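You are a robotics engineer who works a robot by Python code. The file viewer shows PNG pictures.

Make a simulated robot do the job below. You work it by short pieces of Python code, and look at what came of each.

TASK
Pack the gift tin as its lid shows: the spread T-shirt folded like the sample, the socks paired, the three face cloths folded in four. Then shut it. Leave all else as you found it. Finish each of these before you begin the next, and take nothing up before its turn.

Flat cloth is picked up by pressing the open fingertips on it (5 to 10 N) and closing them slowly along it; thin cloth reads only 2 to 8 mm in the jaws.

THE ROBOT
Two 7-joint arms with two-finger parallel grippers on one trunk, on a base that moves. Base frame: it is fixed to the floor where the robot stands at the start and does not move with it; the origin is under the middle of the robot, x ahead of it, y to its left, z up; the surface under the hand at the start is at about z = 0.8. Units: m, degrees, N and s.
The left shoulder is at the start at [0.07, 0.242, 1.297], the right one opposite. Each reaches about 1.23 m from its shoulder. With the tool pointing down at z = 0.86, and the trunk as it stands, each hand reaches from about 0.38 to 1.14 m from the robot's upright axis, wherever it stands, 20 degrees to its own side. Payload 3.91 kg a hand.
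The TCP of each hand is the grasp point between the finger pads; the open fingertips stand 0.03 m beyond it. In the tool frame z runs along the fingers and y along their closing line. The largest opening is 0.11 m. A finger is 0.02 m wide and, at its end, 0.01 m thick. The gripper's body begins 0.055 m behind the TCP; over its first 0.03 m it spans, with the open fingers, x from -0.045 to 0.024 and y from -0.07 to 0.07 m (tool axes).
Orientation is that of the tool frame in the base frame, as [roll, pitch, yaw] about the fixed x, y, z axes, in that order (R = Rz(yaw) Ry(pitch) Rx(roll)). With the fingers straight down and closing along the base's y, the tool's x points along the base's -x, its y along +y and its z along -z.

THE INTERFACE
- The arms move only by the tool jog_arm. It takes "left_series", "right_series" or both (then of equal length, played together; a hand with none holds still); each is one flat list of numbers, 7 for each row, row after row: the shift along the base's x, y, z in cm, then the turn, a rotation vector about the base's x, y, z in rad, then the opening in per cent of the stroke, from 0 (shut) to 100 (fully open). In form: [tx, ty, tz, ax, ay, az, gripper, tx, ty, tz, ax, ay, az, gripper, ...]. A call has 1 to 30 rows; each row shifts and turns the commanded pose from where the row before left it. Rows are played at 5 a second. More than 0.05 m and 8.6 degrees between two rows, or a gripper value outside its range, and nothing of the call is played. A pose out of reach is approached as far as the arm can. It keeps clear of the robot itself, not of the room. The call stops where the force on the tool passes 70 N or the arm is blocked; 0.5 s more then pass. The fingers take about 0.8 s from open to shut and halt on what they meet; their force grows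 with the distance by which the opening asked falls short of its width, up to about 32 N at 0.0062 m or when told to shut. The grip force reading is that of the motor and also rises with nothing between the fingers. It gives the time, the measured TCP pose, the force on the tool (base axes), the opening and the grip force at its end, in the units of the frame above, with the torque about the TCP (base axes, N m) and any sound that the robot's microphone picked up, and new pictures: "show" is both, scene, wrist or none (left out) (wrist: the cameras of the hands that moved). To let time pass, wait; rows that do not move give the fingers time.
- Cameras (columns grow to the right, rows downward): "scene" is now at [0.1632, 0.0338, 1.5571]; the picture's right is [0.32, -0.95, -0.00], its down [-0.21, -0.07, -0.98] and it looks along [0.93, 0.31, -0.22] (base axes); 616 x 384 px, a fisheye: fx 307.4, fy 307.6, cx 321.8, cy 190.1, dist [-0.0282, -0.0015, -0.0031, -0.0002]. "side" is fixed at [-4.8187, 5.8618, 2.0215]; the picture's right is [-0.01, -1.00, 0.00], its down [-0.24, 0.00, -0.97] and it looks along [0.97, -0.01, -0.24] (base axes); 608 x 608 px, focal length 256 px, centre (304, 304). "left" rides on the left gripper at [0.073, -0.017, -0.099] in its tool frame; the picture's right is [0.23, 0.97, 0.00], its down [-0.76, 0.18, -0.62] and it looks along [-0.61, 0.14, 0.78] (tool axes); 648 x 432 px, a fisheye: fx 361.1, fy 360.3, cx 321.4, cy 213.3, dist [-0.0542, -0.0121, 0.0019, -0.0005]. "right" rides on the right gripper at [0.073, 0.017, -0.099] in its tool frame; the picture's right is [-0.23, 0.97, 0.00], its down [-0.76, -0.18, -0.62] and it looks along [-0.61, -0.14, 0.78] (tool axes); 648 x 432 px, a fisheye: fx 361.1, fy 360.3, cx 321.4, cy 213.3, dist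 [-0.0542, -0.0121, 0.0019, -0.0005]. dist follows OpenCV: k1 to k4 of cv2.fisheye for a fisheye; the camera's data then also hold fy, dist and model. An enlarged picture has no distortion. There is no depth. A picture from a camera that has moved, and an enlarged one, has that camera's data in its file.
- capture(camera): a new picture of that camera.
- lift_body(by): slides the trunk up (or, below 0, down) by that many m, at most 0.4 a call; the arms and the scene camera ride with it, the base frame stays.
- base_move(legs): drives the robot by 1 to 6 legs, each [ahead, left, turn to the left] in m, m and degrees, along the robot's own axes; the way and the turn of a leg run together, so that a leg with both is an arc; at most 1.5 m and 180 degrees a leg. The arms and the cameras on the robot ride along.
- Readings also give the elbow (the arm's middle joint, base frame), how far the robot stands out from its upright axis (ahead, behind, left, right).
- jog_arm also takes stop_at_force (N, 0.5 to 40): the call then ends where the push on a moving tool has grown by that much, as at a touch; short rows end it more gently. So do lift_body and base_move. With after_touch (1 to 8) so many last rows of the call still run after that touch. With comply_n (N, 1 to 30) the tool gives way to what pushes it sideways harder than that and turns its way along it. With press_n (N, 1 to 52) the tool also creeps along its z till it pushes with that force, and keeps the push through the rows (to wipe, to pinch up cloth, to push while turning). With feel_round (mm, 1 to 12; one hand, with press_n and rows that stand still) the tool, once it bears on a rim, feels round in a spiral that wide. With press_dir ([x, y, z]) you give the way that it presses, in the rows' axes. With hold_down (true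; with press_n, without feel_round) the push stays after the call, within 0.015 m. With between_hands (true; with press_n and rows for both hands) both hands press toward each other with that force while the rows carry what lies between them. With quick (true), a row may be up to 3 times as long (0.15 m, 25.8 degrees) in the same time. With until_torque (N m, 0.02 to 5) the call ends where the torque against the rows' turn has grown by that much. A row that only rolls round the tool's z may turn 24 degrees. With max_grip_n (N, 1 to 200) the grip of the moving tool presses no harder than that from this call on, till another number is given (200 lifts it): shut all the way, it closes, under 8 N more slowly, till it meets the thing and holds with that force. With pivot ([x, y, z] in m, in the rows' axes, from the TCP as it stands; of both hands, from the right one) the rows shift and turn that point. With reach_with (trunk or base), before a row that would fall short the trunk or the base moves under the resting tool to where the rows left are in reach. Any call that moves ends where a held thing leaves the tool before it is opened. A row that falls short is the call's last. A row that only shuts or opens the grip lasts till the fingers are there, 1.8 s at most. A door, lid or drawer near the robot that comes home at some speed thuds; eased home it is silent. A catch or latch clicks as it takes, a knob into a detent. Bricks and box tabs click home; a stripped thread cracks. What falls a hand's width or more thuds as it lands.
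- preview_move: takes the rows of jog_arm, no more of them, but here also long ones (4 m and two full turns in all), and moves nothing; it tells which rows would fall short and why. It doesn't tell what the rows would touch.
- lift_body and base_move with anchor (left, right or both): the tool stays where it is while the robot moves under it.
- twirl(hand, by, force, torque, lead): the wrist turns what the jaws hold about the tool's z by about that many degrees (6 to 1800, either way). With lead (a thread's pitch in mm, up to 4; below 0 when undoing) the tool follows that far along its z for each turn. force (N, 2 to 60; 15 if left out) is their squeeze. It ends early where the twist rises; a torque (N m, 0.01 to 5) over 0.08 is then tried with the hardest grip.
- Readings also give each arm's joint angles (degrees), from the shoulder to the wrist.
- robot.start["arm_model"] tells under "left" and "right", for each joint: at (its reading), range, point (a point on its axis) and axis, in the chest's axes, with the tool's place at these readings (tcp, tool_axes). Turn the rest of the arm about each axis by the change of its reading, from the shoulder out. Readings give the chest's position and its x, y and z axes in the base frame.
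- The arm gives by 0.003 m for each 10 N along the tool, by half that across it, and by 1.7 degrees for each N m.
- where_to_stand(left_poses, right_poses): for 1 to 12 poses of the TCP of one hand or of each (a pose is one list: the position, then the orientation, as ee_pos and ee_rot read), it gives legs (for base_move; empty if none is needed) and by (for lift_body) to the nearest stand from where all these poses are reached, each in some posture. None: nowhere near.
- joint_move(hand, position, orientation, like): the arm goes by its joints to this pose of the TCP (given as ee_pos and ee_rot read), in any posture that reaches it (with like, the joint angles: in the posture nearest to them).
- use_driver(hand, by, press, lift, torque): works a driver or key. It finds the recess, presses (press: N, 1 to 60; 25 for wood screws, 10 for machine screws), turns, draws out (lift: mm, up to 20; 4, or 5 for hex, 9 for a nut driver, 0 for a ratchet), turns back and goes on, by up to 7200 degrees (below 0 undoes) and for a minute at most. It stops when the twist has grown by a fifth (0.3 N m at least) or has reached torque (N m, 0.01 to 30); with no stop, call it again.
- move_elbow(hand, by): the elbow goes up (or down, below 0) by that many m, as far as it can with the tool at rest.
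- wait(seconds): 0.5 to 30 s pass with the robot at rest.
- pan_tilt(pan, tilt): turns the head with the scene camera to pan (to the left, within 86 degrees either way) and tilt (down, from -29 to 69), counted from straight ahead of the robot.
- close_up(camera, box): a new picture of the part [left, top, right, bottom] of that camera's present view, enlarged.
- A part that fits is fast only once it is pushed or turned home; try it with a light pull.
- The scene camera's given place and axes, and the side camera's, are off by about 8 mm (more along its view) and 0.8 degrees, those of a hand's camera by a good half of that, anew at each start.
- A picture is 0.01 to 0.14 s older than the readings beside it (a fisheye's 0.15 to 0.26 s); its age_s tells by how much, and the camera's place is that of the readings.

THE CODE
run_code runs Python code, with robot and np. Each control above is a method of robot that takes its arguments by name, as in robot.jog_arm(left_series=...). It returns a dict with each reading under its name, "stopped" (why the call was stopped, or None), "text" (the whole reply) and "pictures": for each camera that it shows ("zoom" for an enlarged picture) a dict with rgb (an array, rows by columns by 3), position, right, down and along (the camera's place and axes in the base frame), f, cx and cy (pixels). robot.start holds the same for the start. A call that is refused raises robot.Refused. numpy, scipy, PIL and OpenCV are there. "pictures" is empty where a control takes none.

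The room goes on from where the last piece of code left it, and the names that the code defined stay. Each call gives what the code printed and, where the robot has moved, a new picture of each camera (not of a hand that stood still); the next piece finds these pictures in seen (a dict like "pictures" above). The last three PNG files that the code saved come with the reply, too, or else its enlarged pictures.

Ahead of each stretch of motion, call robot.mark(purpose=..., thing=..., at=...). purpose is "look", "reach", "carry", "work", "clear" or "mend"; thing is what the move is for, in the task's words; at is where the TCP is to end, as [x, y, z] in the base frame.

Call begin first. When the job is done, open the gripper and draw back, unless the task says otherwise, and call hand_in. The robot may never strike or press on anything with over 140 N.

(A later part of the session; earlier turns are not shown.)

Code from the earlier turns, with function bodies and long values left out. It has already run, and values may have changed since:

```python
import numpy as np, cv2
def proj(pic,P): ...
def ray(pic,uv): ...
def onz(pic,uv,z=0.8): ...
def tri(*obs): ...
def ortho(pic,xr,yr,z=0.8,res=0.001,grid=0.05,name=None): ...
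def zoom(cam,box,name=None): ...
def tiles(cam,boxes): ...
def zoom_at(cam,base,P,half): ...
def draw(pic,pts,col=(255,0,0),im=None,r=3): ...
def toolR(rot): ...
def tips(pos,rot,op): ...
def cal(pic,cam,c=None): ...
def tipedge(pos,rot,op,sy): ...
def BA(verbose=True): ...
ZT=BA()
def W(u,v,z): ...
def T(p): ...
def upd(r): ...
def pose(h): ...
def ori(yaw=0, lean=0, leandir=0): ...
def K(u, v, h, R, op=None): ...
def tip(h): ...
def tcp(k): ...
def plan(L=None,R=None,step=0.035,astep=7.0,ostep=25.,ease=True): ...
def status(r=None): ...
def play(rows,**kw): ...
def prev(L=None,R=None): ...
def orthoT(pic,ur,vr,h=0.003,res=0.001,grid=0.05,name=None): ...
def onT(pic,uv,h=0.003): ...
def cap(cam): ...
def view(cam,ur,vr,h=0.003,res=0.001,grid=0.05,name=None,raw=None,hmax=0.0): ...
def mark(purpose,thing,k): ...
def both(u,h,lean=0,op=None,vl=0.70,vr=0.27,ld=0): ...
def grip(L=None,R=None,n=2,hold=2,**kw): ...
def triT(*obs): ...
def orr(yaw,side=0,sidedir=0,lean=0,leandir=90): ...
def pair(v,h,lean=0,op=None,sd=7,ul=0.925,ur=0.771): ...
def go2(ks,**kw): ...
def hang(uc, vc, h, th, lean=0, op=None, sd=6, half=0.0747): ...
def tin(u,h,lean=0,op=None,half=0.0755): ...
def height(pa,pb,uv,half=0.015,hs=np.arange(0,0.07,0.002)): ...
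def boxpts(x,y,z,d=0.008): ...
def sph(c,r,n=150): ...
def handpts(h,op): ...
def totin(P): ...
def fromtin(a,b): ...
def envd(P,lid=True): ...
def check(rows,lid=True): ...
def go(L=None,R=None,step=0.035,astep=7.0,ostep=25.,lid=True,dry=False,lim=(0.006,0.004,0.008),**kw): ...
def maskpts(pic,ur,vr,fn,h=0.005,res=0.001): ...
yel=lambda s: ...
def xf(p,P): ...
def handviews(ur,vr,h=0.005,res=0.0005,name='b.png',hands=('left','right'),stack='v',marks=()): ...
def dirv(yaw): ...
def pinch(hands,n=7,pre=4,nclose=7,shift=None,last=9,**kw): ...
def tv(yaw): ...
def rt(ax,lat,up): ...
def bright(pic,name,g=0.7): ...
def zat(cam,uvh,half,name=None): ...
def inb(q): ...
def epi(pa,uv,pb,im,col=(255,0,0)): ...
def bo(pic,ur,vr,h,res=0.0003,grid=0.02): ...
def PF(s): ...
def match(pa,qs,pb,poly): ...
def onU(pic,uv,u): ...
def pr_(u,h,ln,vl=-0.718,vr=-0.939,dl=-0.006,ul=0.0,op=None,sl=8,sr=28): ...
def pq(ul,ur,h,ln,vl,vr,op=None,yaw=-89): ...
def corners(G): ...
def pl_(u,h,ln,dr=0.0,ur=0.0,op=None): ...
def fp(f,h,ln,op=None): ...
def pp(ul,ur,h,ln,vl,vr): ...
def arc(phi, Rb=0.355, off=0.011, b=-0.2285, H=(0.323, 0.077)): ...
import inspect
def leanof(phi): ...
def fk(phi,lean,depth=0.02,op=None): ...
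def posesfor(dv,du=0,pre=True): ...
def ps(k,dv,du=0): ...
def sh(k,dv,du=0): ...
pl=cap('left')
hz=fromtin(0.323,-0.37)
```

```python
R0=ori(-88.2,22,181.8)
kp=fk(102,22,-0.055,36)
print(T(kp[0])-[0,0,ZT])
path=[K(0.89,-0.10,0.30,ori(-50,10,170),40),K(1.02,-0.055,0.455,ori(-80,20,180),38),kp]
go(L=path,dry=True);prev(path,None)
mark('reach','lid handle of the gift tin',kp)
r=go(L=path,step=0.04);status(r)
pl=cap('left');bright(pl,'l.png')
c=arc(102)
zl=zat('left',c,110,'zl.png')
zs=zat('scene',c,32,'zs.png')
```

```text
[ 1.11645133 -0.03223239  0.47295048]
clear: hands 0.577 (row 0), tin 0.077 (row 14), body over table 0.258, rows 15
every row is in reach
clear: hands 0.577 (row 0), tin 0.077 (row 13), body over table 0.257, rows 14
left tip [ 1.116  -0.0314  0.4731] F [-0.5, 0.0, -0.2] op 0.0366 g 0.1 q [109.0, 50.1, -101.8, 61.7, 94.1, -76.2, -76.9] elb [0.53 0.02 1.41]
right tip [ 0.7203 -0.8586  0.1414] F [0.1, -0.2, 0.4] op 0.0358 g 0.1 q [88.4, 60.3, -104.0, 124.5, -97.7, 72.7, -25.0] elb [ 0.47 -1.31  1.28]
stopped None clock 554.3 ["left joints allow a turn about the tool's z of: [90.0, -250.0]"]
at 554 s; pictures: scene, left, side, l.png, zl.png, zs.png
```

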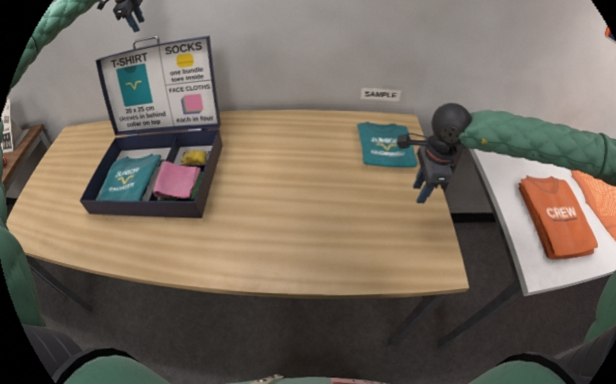

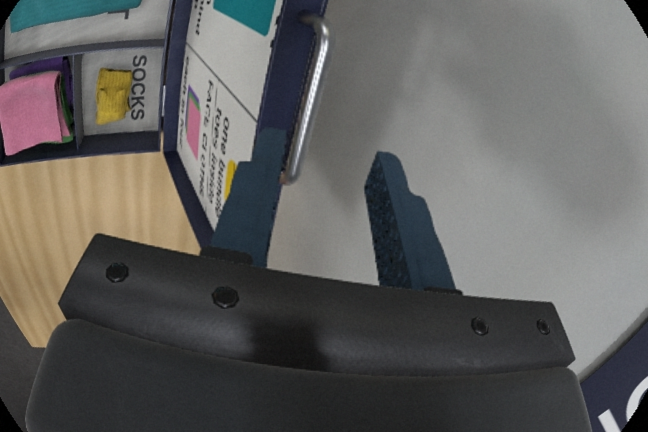

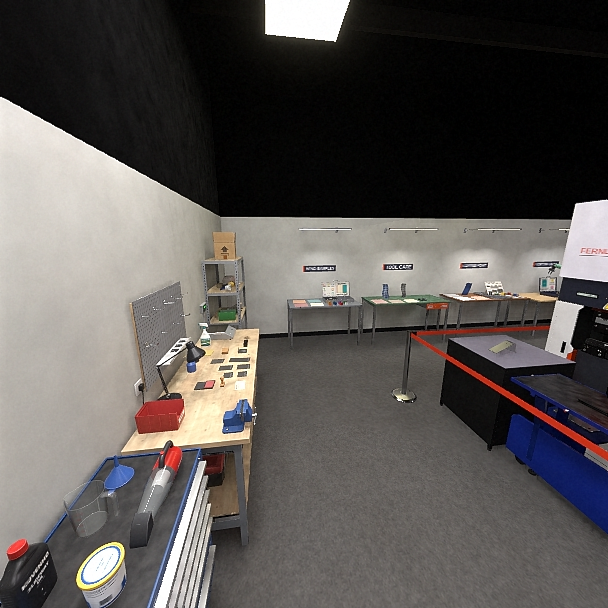

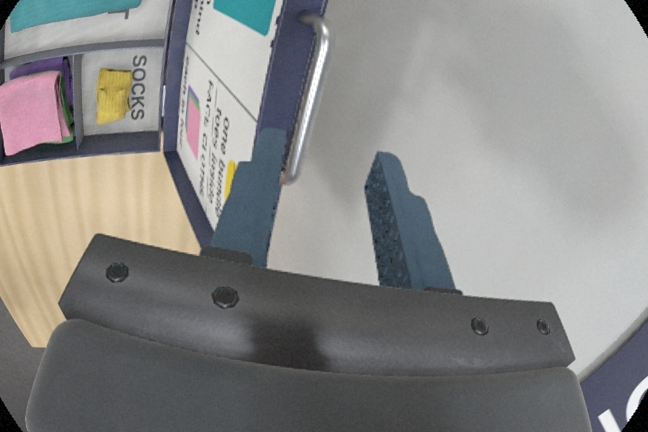

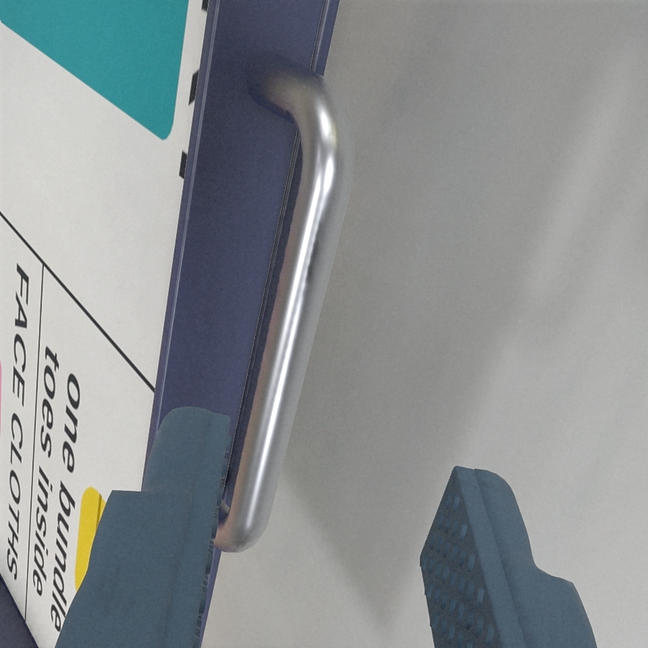

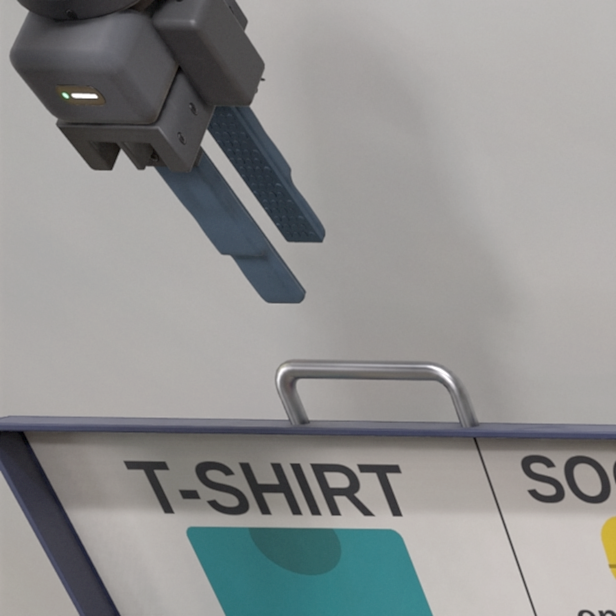

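```python
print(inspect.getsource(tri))
def rayof(p,uv):
    d=np.array(p['along'])+np.array(p['right'])*(uv[0]-p['cx'])/p['f']+np.array(p['down'])*(uv[1]-p['cy'])/p['f']
    return np.array(p['position']),d/np.linalg.norm(d)
def online(pa,uva,pb,l1,l2):
    o,d=rayof(pa,uva);ob,d1=rayof(pb,l1);_,d2=rayof(pb,l2);n=np.cross(d1,d2)
    t=(ob-o)@n/(d@n);q=T(o+t*d);q[2]-=ZT;return q
for uv in [(283,369),(365,370),(447,372)]:
    q=online(zs,uv,zl,(327,180),(249,500));print(uv,q.round(4),np.round(totin(q[0],q[1]),4))
print('corners',triT((zs,(283,369)),(zl,(335,125))),triT((zs,(447,372)),(zl,(241,535))))
# lid rim edge (inner side, toward robot) and outer edge
for uv in [(200,430),(400,433)]:
    q=online(zs,uv,zl,(208,10),(152,410));print('rim',q.round(4),np.round(totin(q[0],q[1]),4))
for uv in [(200,419),(400,423)]:
    q=online(zs,uv,zl,(338,5),(240,420));print('top',q.round(4),np.round(totin(q[0],q[1]),4))
print('tip in zs',proj(zs,W(*tip('left')[:2],ZT+tip('left')[2])))
print('tip in zl',proj(zl,W(*tip('left')[:2],ZT+tip('left')[2])))
```

```text
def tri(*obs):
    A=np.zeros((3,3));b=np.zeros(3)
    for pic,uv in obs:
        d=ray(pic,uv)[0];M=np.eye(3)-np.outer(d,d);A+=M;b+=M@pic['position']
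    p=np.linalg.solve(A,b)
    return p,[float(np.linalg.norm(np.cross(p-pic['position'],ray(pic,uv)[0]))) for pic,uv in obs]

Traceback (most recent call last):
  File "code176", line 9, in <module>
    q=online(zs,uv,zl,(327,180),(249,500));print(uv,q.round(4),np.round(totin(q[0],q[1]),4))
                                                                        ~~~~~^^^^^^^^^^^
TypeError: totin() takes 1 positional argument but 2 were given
at 554 s; pictures: none, as the robot has not moved
```

```python
for uv in [(283,369),(365,370),(447,372)]:
    q=online(zs,uv,zl,(327,180),(249,500));print(uv,q.round(4),np.round(totin(q),4))
print('corners',triT((zs,(283,369)),(zl,(335,125))),triT((zs,(447,372)),(zl,(241,535))))
for uv in [(200,430),(400,433)]:
    q=online(zs,uv,zl,(208,10),(152,410));print('rim',q.round(4),np.round(totin(q),4))
for uv in [(200,419),(400,423)]:
    q=online(zs,uv,zl,(338,5),(240,420));print('top',q.round(4),np.round(totin(q),4))
print('tip in zs',proj(zs,W(*tip('left')[:2],ZT+tip('left')[2])))
print('tip in zl',proj(zl,W(*tip('left')[:2],ZT+tip('left')[2])))
```

```text
(283, 369) [1.1276 0.0135 0.4189] [ 0.3995 -0.1831  0.4189]
(365, 370) [ 1.1282 -0.0342  0.4194] [ 0.3986 -0.2308  0.4194]
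(447, 372) [ 1.129  -0.0815  0.4192] [ 0.398  -0.2781  0.4192]
corners (array([1.1275, 0.0146, 0.4183]), array([0.001, 0.001])) (array([ 1.1308, -0.0795,  0.4178]), array([0.0011, 0.0011]))
rim [1.1061 0.0661 0.3922] [ 0.3798 -0.1299  0.3922]
rim [ 1.1096 -0.0495  0.3922] [ 0.3796 -0.2456  0.3922]
top [1.1348 0.0848 0.3883] [ 0.409  -0.1121  0.3883]
top [ 1.1349 -0.0359  0.389 ] [ 0.4053 -0.2327  0.389 ]
tip in zs [[297.12071936 266.66126851]]
tip in zl [[324.04176358 496.45503646]]
at 554 s; pictures: none, as the robot has not moved
```

```python
def arc(phi,Rb=0.3527,off=0.014,b=-0.2295,H=(0.324,0.0745)):
    p=np.radians(phi);a=H[0]-Rb*np.cos(p)+off*np.sin(p);h=H[1]+Rb*np.sin(p)+off*np.cos(p)
    uv=fromtin(a,b);return np.array([uv[0],uv[1],h])
print(arc(99.94),arc(0))
P0=99.94
k1=fk(P0,22,-0.015,28);k2=fk(P0,22,0.016,22)
mark('reach','lid handle of the gift tin',k2)
r=go(L=[k1,k2],step=0.016,lid=False);status(r)
if not r['stopped'] and np.linalg.norm(r['left_force'])<3:
    r=grip(L=0,n=1,hold=2,max_grip_n=6);status(r)
pl=cap('left');bright(pl,'l.png')
zl=zat('left',arc(P0),110,'zl.png')
zs=zat('scene',arc(P0),32,'zs.png')
```

```text
[ 1.12818384 -0.03286417  0.41948901] [ 0.70102293 -0.04628824  0.0885    ]
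clear: hands 0.783 (row 4), tin 0.329 (row 5), body over table 0.458, rows 6
left tip [ 1.1352 -0.0326  0.4037] F [-0.3, -0.1, 0.0] op 0.0216 g 0.1 q [104.4, 49.0, -102.3, 59.9, 94.1, -71.6, -77.8] elb [0.54 0.01 1.38]
right tip [ 0.7205 -0.8585  0.1413] F [-0.1, -0.4, 0.0] op 0.0358 g 0.0 q [88.4, 60.3, -104.0, 124.5, -97.7, 72.7, -25.0] elb [ 0.47 -1.31  1.28]
stopped None clock 555.8 ["left joints allow a turn about the tool's z of: [90.0, -250.0]"]
left tip [ 1.1342 -0.0327  0.4039] F [-4.5, -0.5, 0.5] op 0.0099 g 8.2 q [104.3, 49.1, -102.2, 60.0, 94.1, -71.4, -78.0] elb [0.54 0.01 1.38]
right tip [ 0.7205 -0.8586  0.1412] F [-0.2, -0.3, -0.3] op 0.0358 g 0.0 q [88.4, 60.2, -104.0, 124.4, -97.6, 72.7, -25.1] elb [ 0.47 -1.31  1.28]
stopped None clock 557.4 ["left joints allow a turn about the tool's z of: [90.0, -250.0]"]
at 557 s; pictures: scene, left, side, l.png, zl.png, zs.png
```

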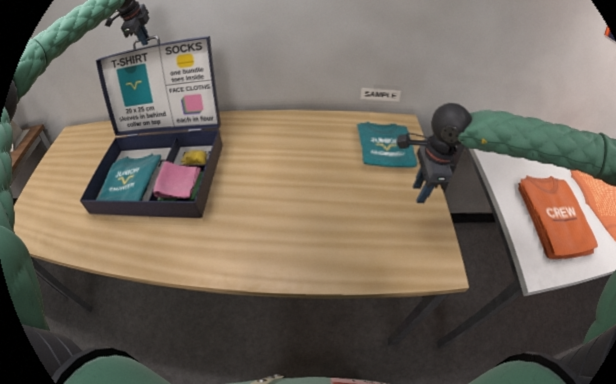

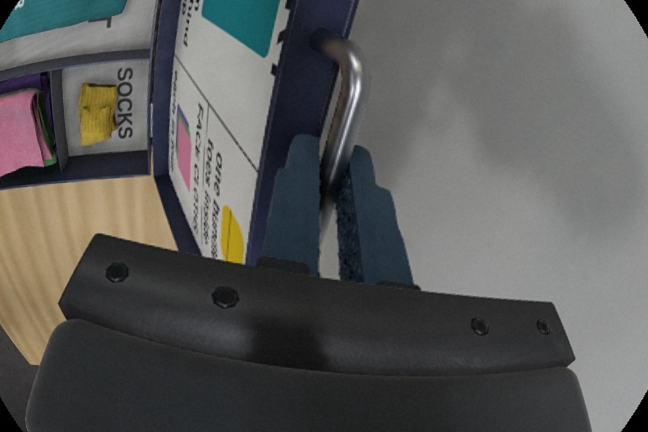

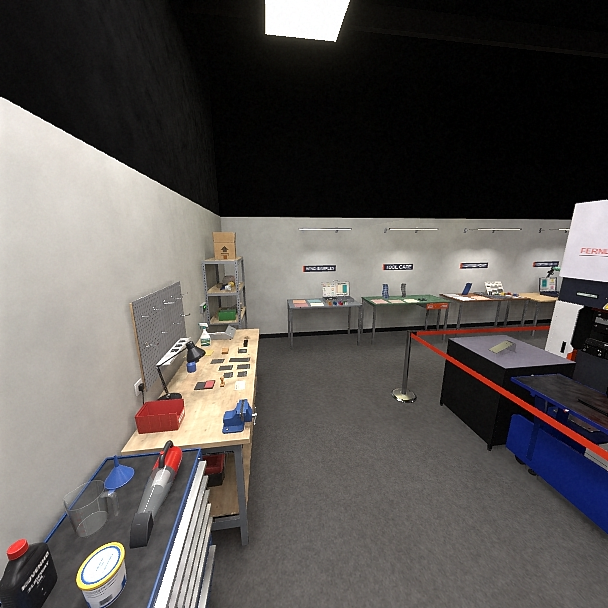

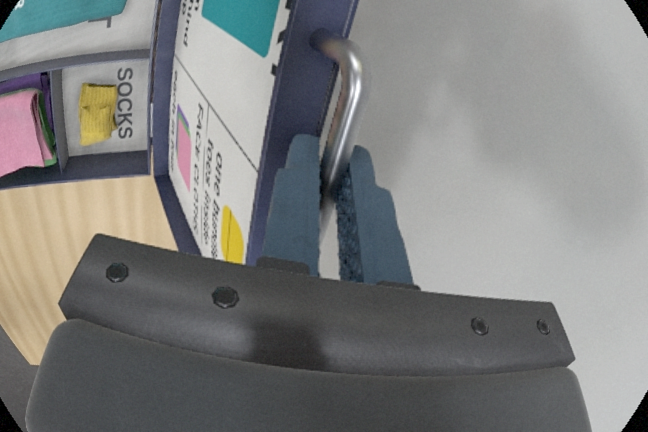

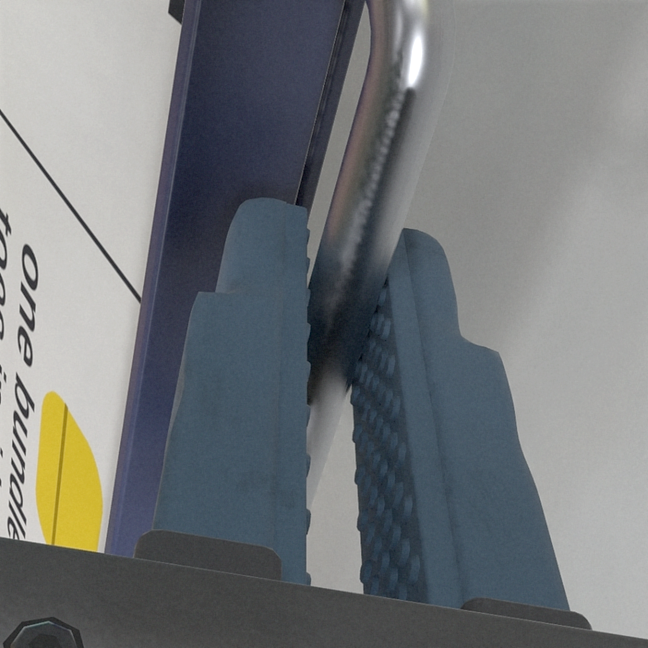

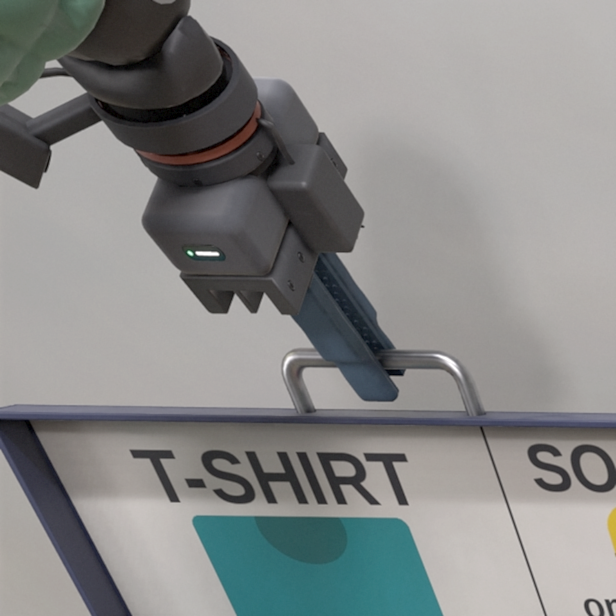

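```python
lo=lambda phi: float(np.interp(phi,[0,P0],[55,22]))
phis=list(np.linspace(P0,7,17)[1:])
path=[fk(p,lo(p),0.016,0) for p in phis]
prev(path,None)
mark('work','lid of the gift tin',path[-1])
r=go(L=path,step=0.024,lid=False,lim=(0.006,-1,0.008),max_grip_n=6);status(r)
print(r['text'][:1500])
pl=cap('left');bright(pl,'l.png')
zs=zat('scene',(0.80,-0.045,0.08),85,'zs.png')
```

```text
every row is in reach
clear: hands 0.675 (row 20), tin 0.043 (row 25), body over table 0.119, rows 26
left tip [ 0.7192 -0.0466  0.1216] F [1.0, 0.7, -1.7] op 0.01 g 6.2 q [95.3, 96.4, -125.5, 126.0, 12.7, -33.1, -13.4] elb [0.14 0.17 1.27]
right tip [ 0.7209 -0.8582  0.141 ] F [-0.3, -0.3, 0.4] op 0.0358 g 0.0 q [88.2, 60.0, -104.0, 123.8, -97.5, 72.6, -25.5] elb [ 0.48 -1.31  1.28]
stopped None clock 562.9 ["left joints allow a turn about the tool's z of: [160.0, -190.0]"]
clock: 562.9
left_ee_pos: [0.6955, 0.0451, 0.9419]
left_ee_rot: [127.4, 0.3, 99.5]
left_force: [1.0, 0.7, -1.7]
left_wrist_torque: [0.02, -0.04, 0.01]
left_opening: 0.01
left_gripper_force: 6.2
left_joint angles: [95.3, 96.4, -125.5, 126.0, 12.7, -33.1, -13.4]
left_elbow: [0.118, 0.186, 1.273]
right_ee_pos: [0.8284, -0.7581, 0.973]
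right_ee_rot: [180.0, -5.3, 97.7]
right_force: [-0.3, -0.3, 0.4]
right_wrist_torque: [0.05, -0.03, -0.02]
right_opening: 0.0358
right_gripper_force: 0.0
right_joint angles: [88.2, 60.0, -104.0, 123.8, -97.5, 72.6, -25.5]
right_elbow: [0.644, -1.232, 1.279]
left joints allow a turn about the tool's z of: [160.0, -190.0]
trunk travel left (down, up): [-0.742, 0.198]
robot x, y, heading: [0.1812, -0.5932, 7.4]
stands out: [0.68, 0.27, 0.87, 0.78]
chest position: [0.191, -0.5925, 1.2966]
chest axes: [[0.9908, 0.1353, -0.0064], [-0.1353, 0.9908, -0.0017], [0.0061, 0.0026, 1.0]]
head pan, tilt: [0.0, 48.0]
at 563 s; pictures: scene, left, side, l.png, zs.png
```

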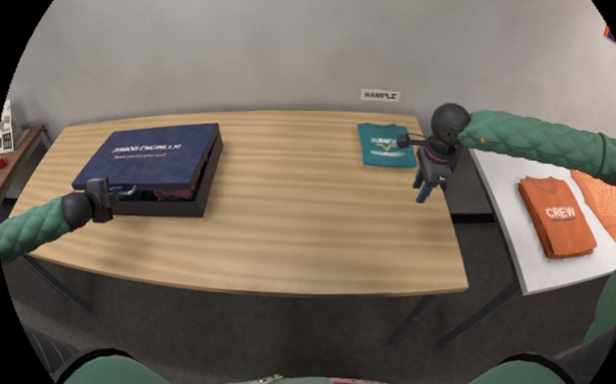

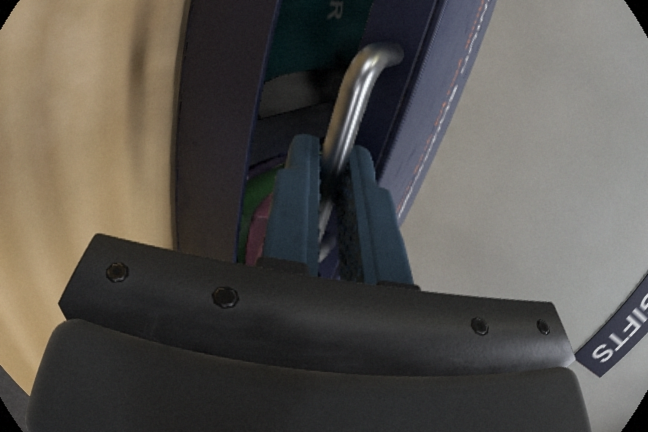

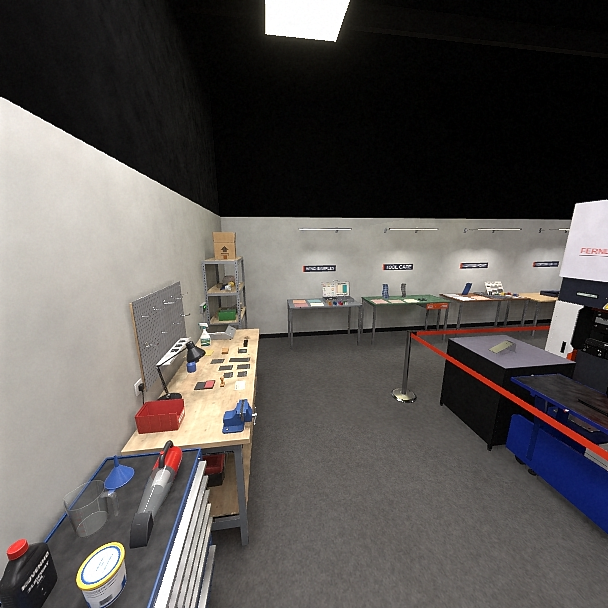

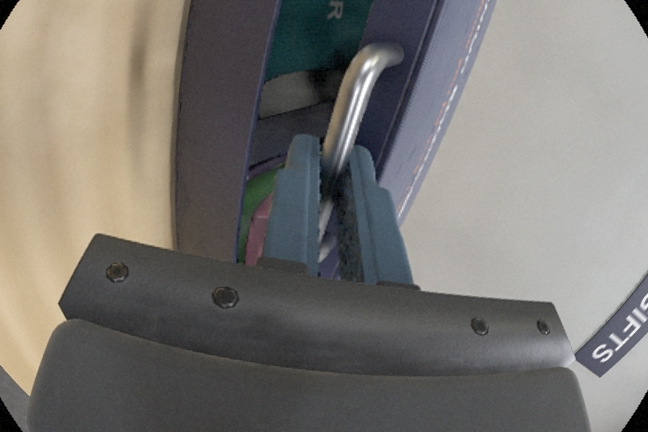

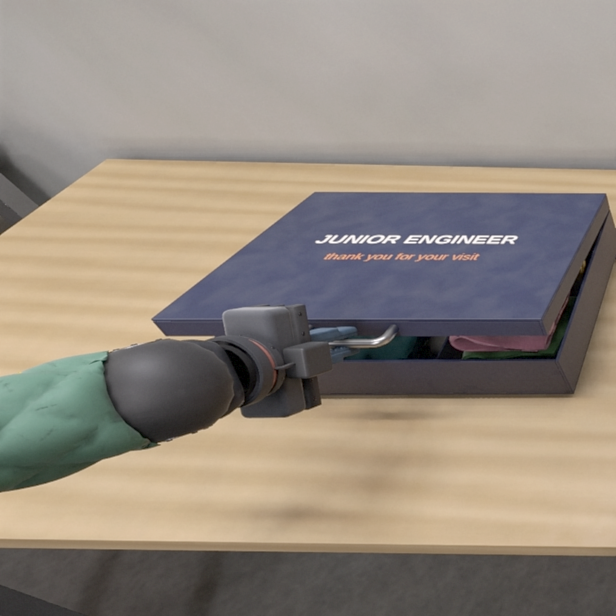

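```python
path=[fk(p,55,0.016,0) for p in [4,1.5,-0.7]]
mark('work','lid of the gift tin',fk(0,55,0.016,0))
r=go(L=path,step=[0.008,0.005,0.003],lid=False,lim=(0.006,-1,0.008),stop_at_force=6);status(r)
print([l for l in r['text'].split('\n') if 'sound' in l.lower() or 'click' in l.lower() or 'stop' in l.lower() or 'heard' in l.lower()])
pl=cap('left');bright(pl,'l.png')
zs=zat('scene',(0.76,-0.22,0.07),32,'zs.png')
zl=zat('left',(0.72,0.02,0.074),80,'zl.png')
```

```text
clear: hands 0.681 (row 0), tin 0.014 (row 11), body over table 0.068, rows 12
STOPPED stopped in row 5 (left hand): the force on the tool changed by as much as was asked; the commanded pose now lies on the row's line, as far along as the tool got
left tip [ 0.7168 -0.0465  0.105 ] F [1.1, -2.6, -2.5] op 0.0099 g 6.1 q [88.7, 95.3, -122.5, 125.3, 1.7, -32.3, -3.3] elb [0.15 0.17 1.28]
right tip [ 0.7204 -0.8586  0.1413] F [-0.3, 0.0, 0.6] op 0.0358 g 0.1 q [88.3, 60.1, -104.0, 123.9, -97.4, 72.7, -25.4] elb [ 0.48 -1.31  1.28]
stopped stopped in row 5 (left hand): the force on the tool changed by as much as was asked; the commanded pose now lies on the row's line, as far along as the tool got clock 564.5 ["left joints allow a turn about the tool's z of: [170.0, -180.0]", "stopped in row 5 (left hand): the force on the tool changed by as much as was asked; the commanded pose now lies on the row's line, as far along as the tool got"]
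["stopped in row 5 (left hand): the force on the tool changed by as much as was asked; the commanded pose now lies on the row's line, as far along as the tool got"]
at 565 s; pictures: scene, left, side, l.png, zs.png, zl.png
```

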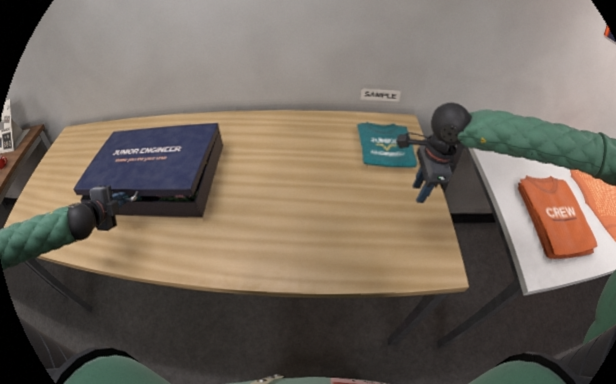

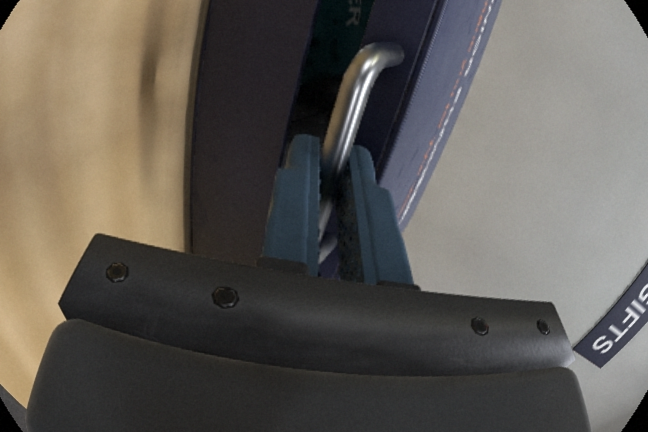

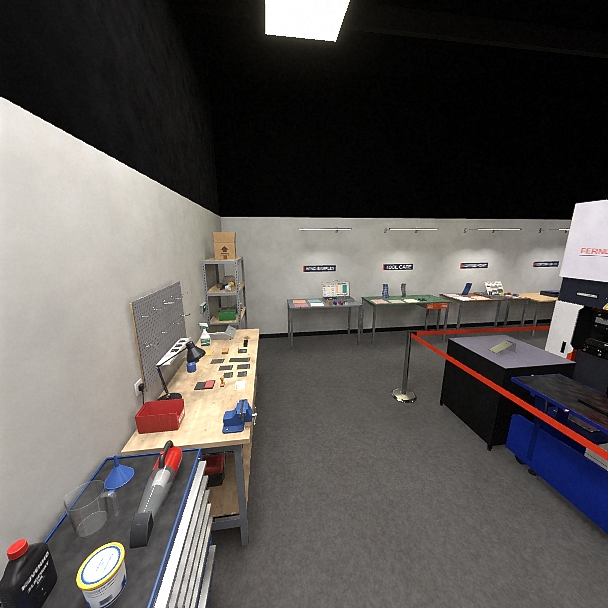

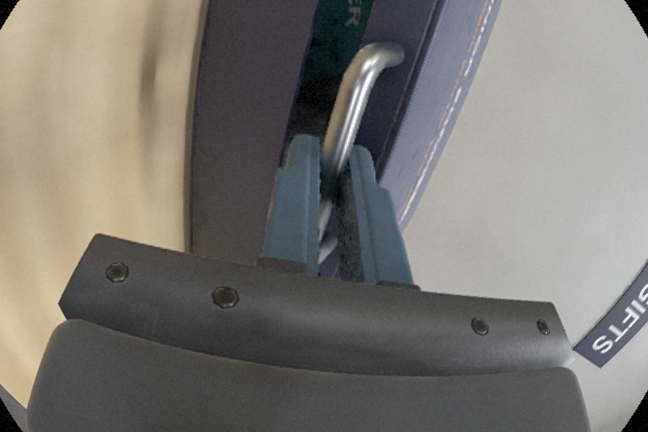

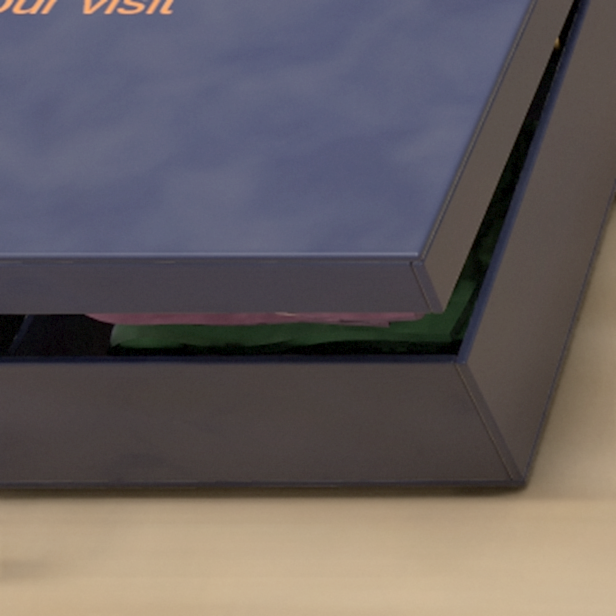

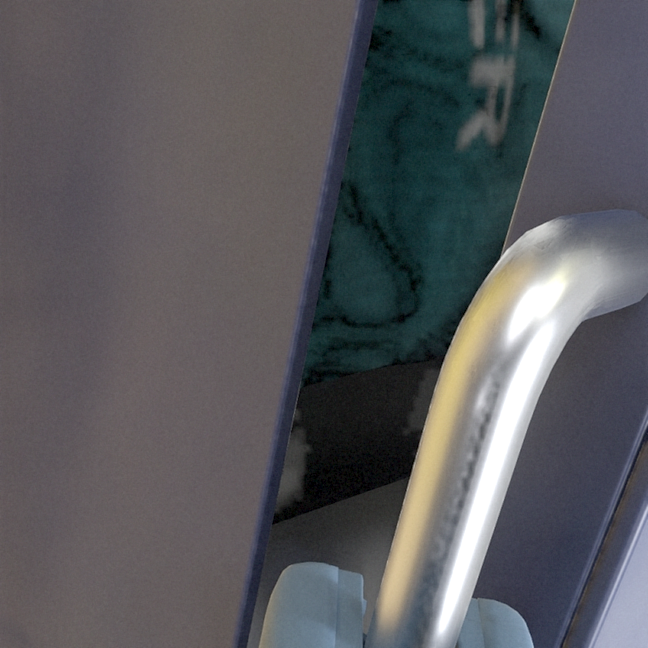

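```python
path=[fk(p,55,0.016,0) for p in [1.5,-0.7]]
mark('work','lid of the gift tin',fk(0,55,0.016,0))
r=go(L=path,step=[0.005,0.003],lid=False,lim=(0.006,-1,0.008),stop_at_force=8);status(r)
print(r['text'][:700])
print([l for l in r['text'].split('\n') if 'sound' in l.lower() or 'click' in l.lower() or 'stop' in l.lower() or 'heard' in l.lower()])
pl=cap('left');bright(pl,'l.png')
zs=zat('scene',(0.76,-0.22,0.07),32,'zs.png')
zl=zat('left',(0.72,0.02,0.074),80,'zl.png')
```

```text
clear: hands 0.684 (row 0), tin 0.014 (row 9), body over table 0.068, rows 10
STOPPED stopped in row 10 (left hand): the force on the tool changed by as much as was asked; the commanded pose now lies on the row's line, as far along as the tool got
left tip [ 0.714  -0.0458  0.0789] F [0.5, -2.7, -1.4] op 0.0099 g 6.1 q [87.1, 93.7, -124.4, 123.8, -5.4, -32.1, 3.7] elb [0.16 0.17 1.27]
right tip [ 0.7204 -0.8583  0.1412] F [-0.3, -0.4, 0.2] op 0.0358 g 0.0 q [88.3, 60.0, -104.0, 123.9, -97.4, 72.7, -25.4] elb [ 0.48 -1.31  1.28]
stopped stopped in row 10 (left hand): the force on the tool changed by as much as was asked; the commanded pose now lies on the row's line, as far along as the tool got clock 567.3 ["left joints allow a turn about the tool's z of: [170.0, -170.0]", "stopped in row 10 (left hand): the force on the tool changed by as much as was asked; the commanded pose now lies on the row's line, as far along as the tool got"]
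clock: 567.3
left_ee_pos: [0.6895, 0.045, 0.8981]
left_ee_rot: [124.8, 0.2, 99.5]
left_force: [0.5, -2.7, -1.4]
left_wrist_torque: [-0.08, -0.01, 0.0]
left_opening: 0.0099
left_gripper_force: 6.1
left_joint angles: [87.1, 93.7, -124.4, 123.8, -5.4, -32.1, 3.7]
left_elbow: [0.141, 0.19, 1.275]
right_ee_pos: [0.828, -0.7582, 0.9732]
right_ee_rot: [180.0, -5.3, 97.7]
right_force: [-0.3, -0.4, 0.2]
right_wrist_torque: [0.07, -0.03, -0.02]
right_opening: 0.0358
right_gripper_force: 0.0
right_joint angles: [88.3, 60.0, -104.0, 123.9, -97.4, 72.7, -25.4]
right_elbow: [0.644, -1.232, 1.278]
left joints allow a turn about the tool's z of: [170.0, -170.0]
trunk travel left (down, up): [-0.741, 0.199]

["stopped in row 10 (left hand): the force on the tool changed by as much as was asked; the commanded pose now lies on the row's line, as far along as the tool got"]
at 567 s; pictures: scene, left, side, l.png, zs.png, zl.png
```

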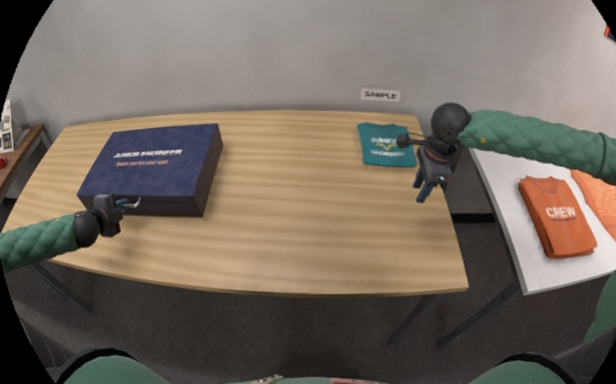

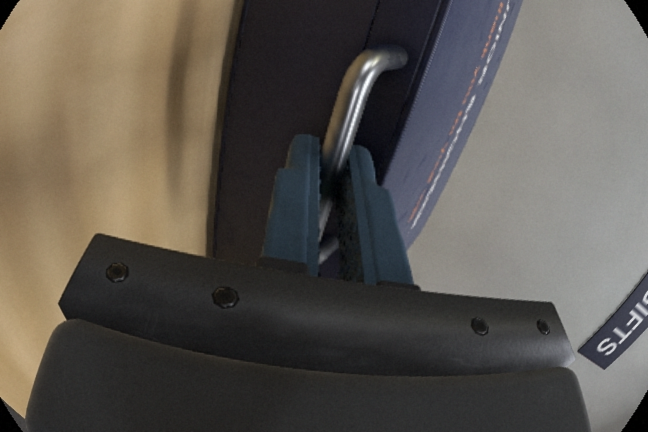

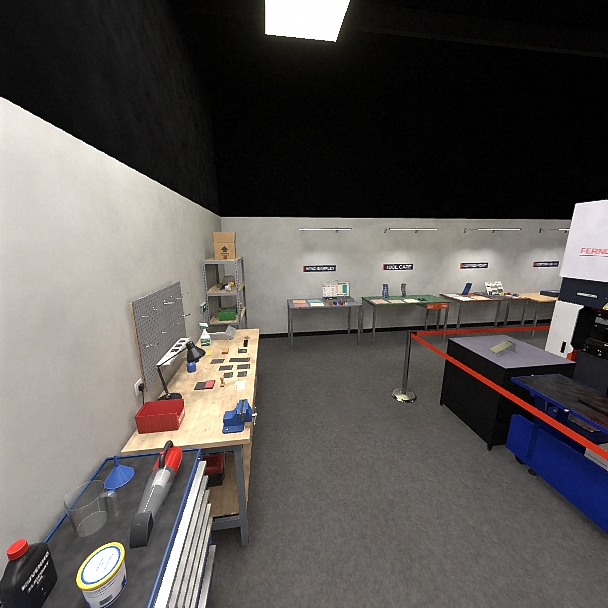

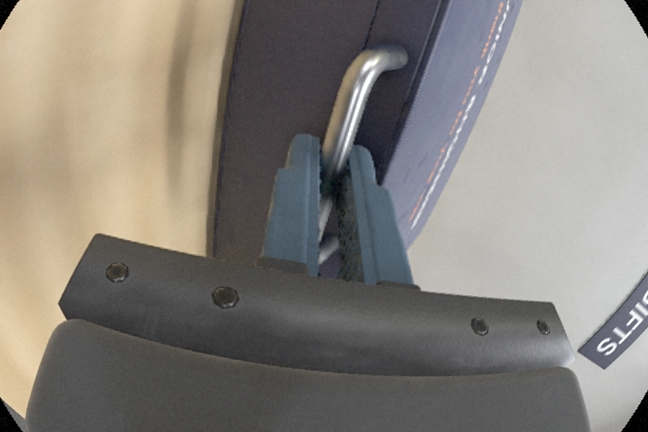

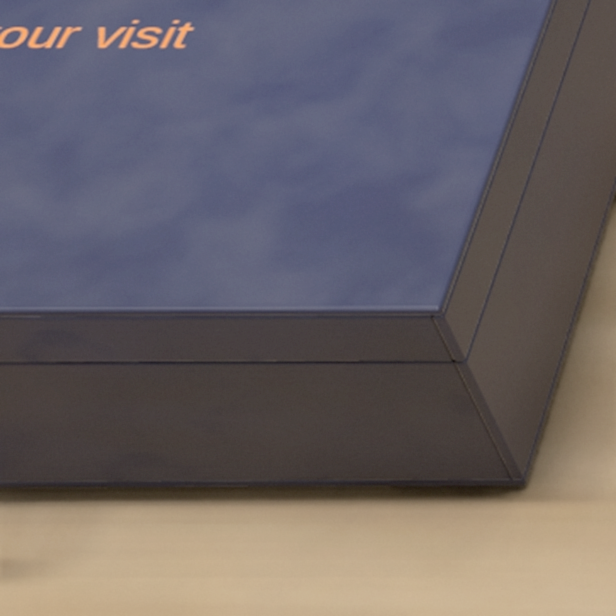

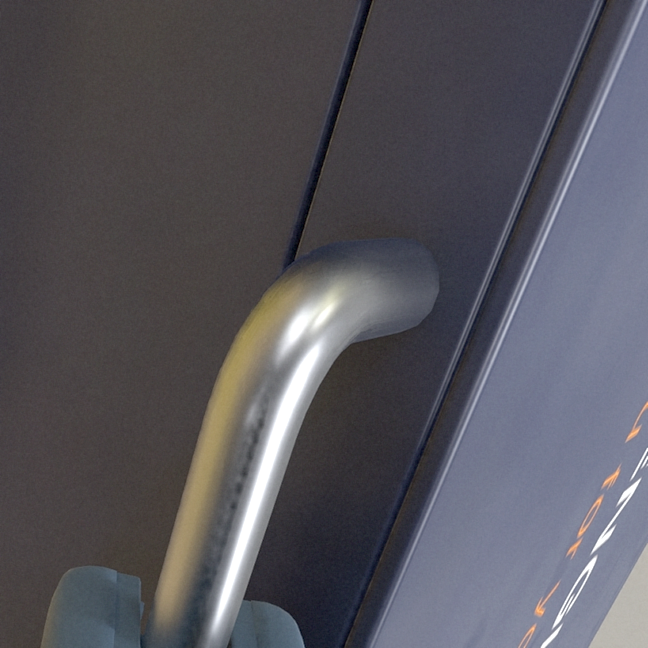

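```python
t=tip('left');Rn=ori(-88.2,55,181.8);zt=T(Rn.apply([0,0,1]))
a=t-zt*0.03;b=t-zt*0.075+np.array([0,0,0.02]);c=np.array([0.635,-0.03,0.20])
path=[K(*a,Rn,26),K(*b,ori(-88.2,50,181.8),50),K(*c,ori(-88.2,38,181.8),80)]
prev(path,None)
mark('clear','lid handle of the gift tin',path[-1])
r=grip(L=19,n=1,hold=1);status(r)
r=go(L=path,step=[0.015,0.03,0.035],lid=False,lim=(0.006,-1,0.008));status(r)
print([l for l in r['text'].split('\n') if 'sound' in l.lower() or 'click' in l.lower() or 'thud' in l.lower() or 'heard' in l.lower()])
zs=zat('scene',(0.86,-0.045,0.06),85,'zs.png')
zs2=zat('scene',(0.76,-0.22,0.07),32,'zs2.png')
zl=zat('left',(0.72,-0.04,0.074),110,'zl.png')
```

```text
every row is in reach
left tip [ 0.7127 -0.0447  0.0785] F [-0.4, -0.2, 0.1] op 0.0189 g 0.1 q [87.0, 93.7, -124.4, 123.9, -5.5, -32.3, 3.3] elb [0.16 0.17 1.28]
right tip [ 0.7205 -0.8584  0.1411] F [0.0, -0.3, 0.2] op 0.0358 g 0.0 q [88.3, 60.0, -104.0, 123.9, -97.4, 72.7, -25.5] elb [ 0.48 -1.31  1.28]
stopped None clock 568.1 ["left joints allow a turn about the tool's z of: [170.0, -170.0]"]
clear: hands 0.686 (row 4), tin 0.021 (row 0), body over table 0.073, rows 8
left tip [ 0.6349 -0.0298  0.1998] F [-0.6, -0.1, -0.1] op 0.0804 g 0.0 q [77.7, 106.6, -96.1, 133.5, 53.5, -43.4, -46.2] elb [0.05 0.16 1.32]
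right tip [ 0.7206 -0.8582  0.1411] F [0.2, 0.1, 0.2] op 0.0358 g 0.1 q [88.3, 60.0, -104.0, 123.8, -97.4, 72.7, -25.5] elb [ 0.48 -1.31  1.28]
stopped None clock 570.2 ["left joints allow a turn about the tool's z of: [130.0, -230.0]"]
[]
at 570 s; pictures: scene, left, side, zs.png, zs2.png, zl.png
```

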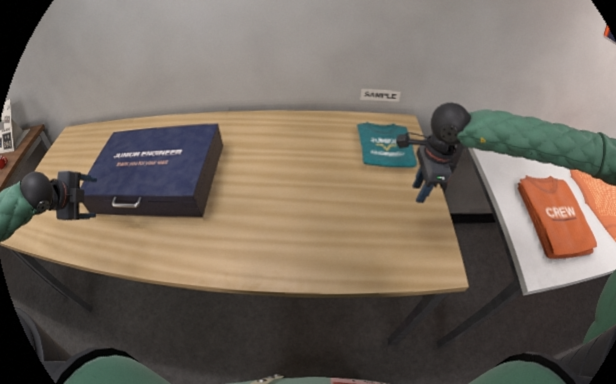

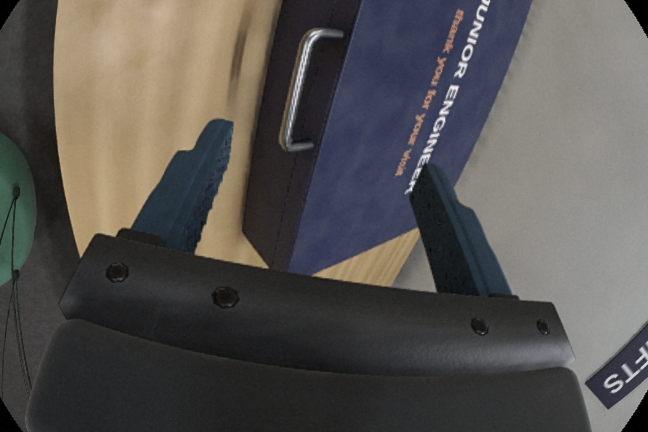

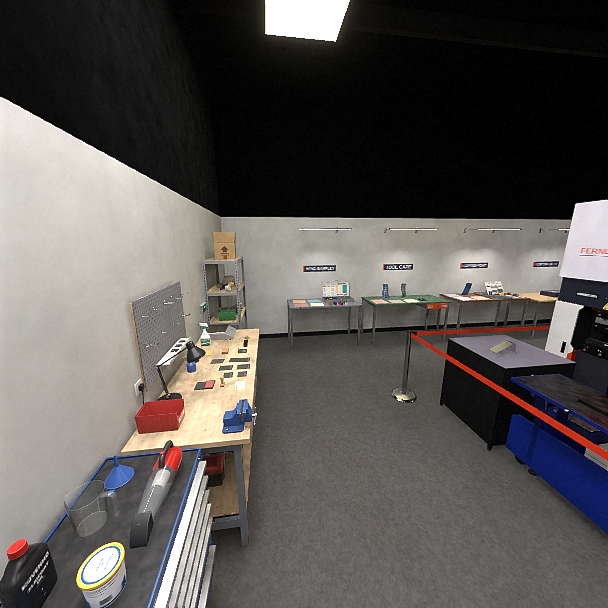

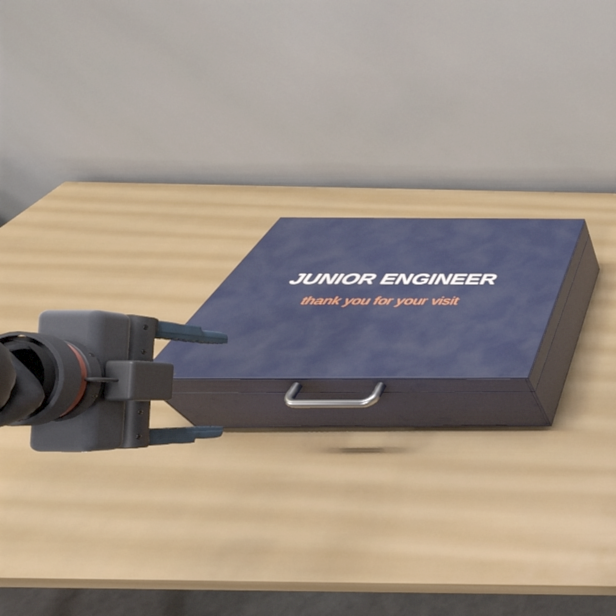

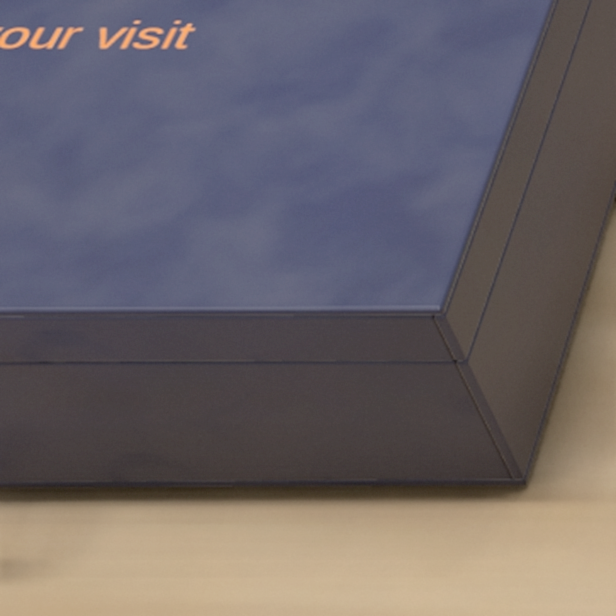

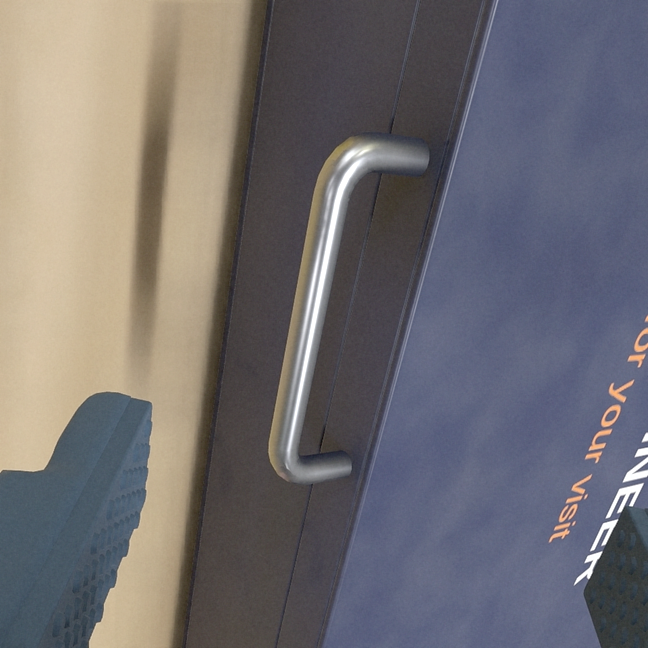

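Request:
hand_in()

```text
Handed in.
```

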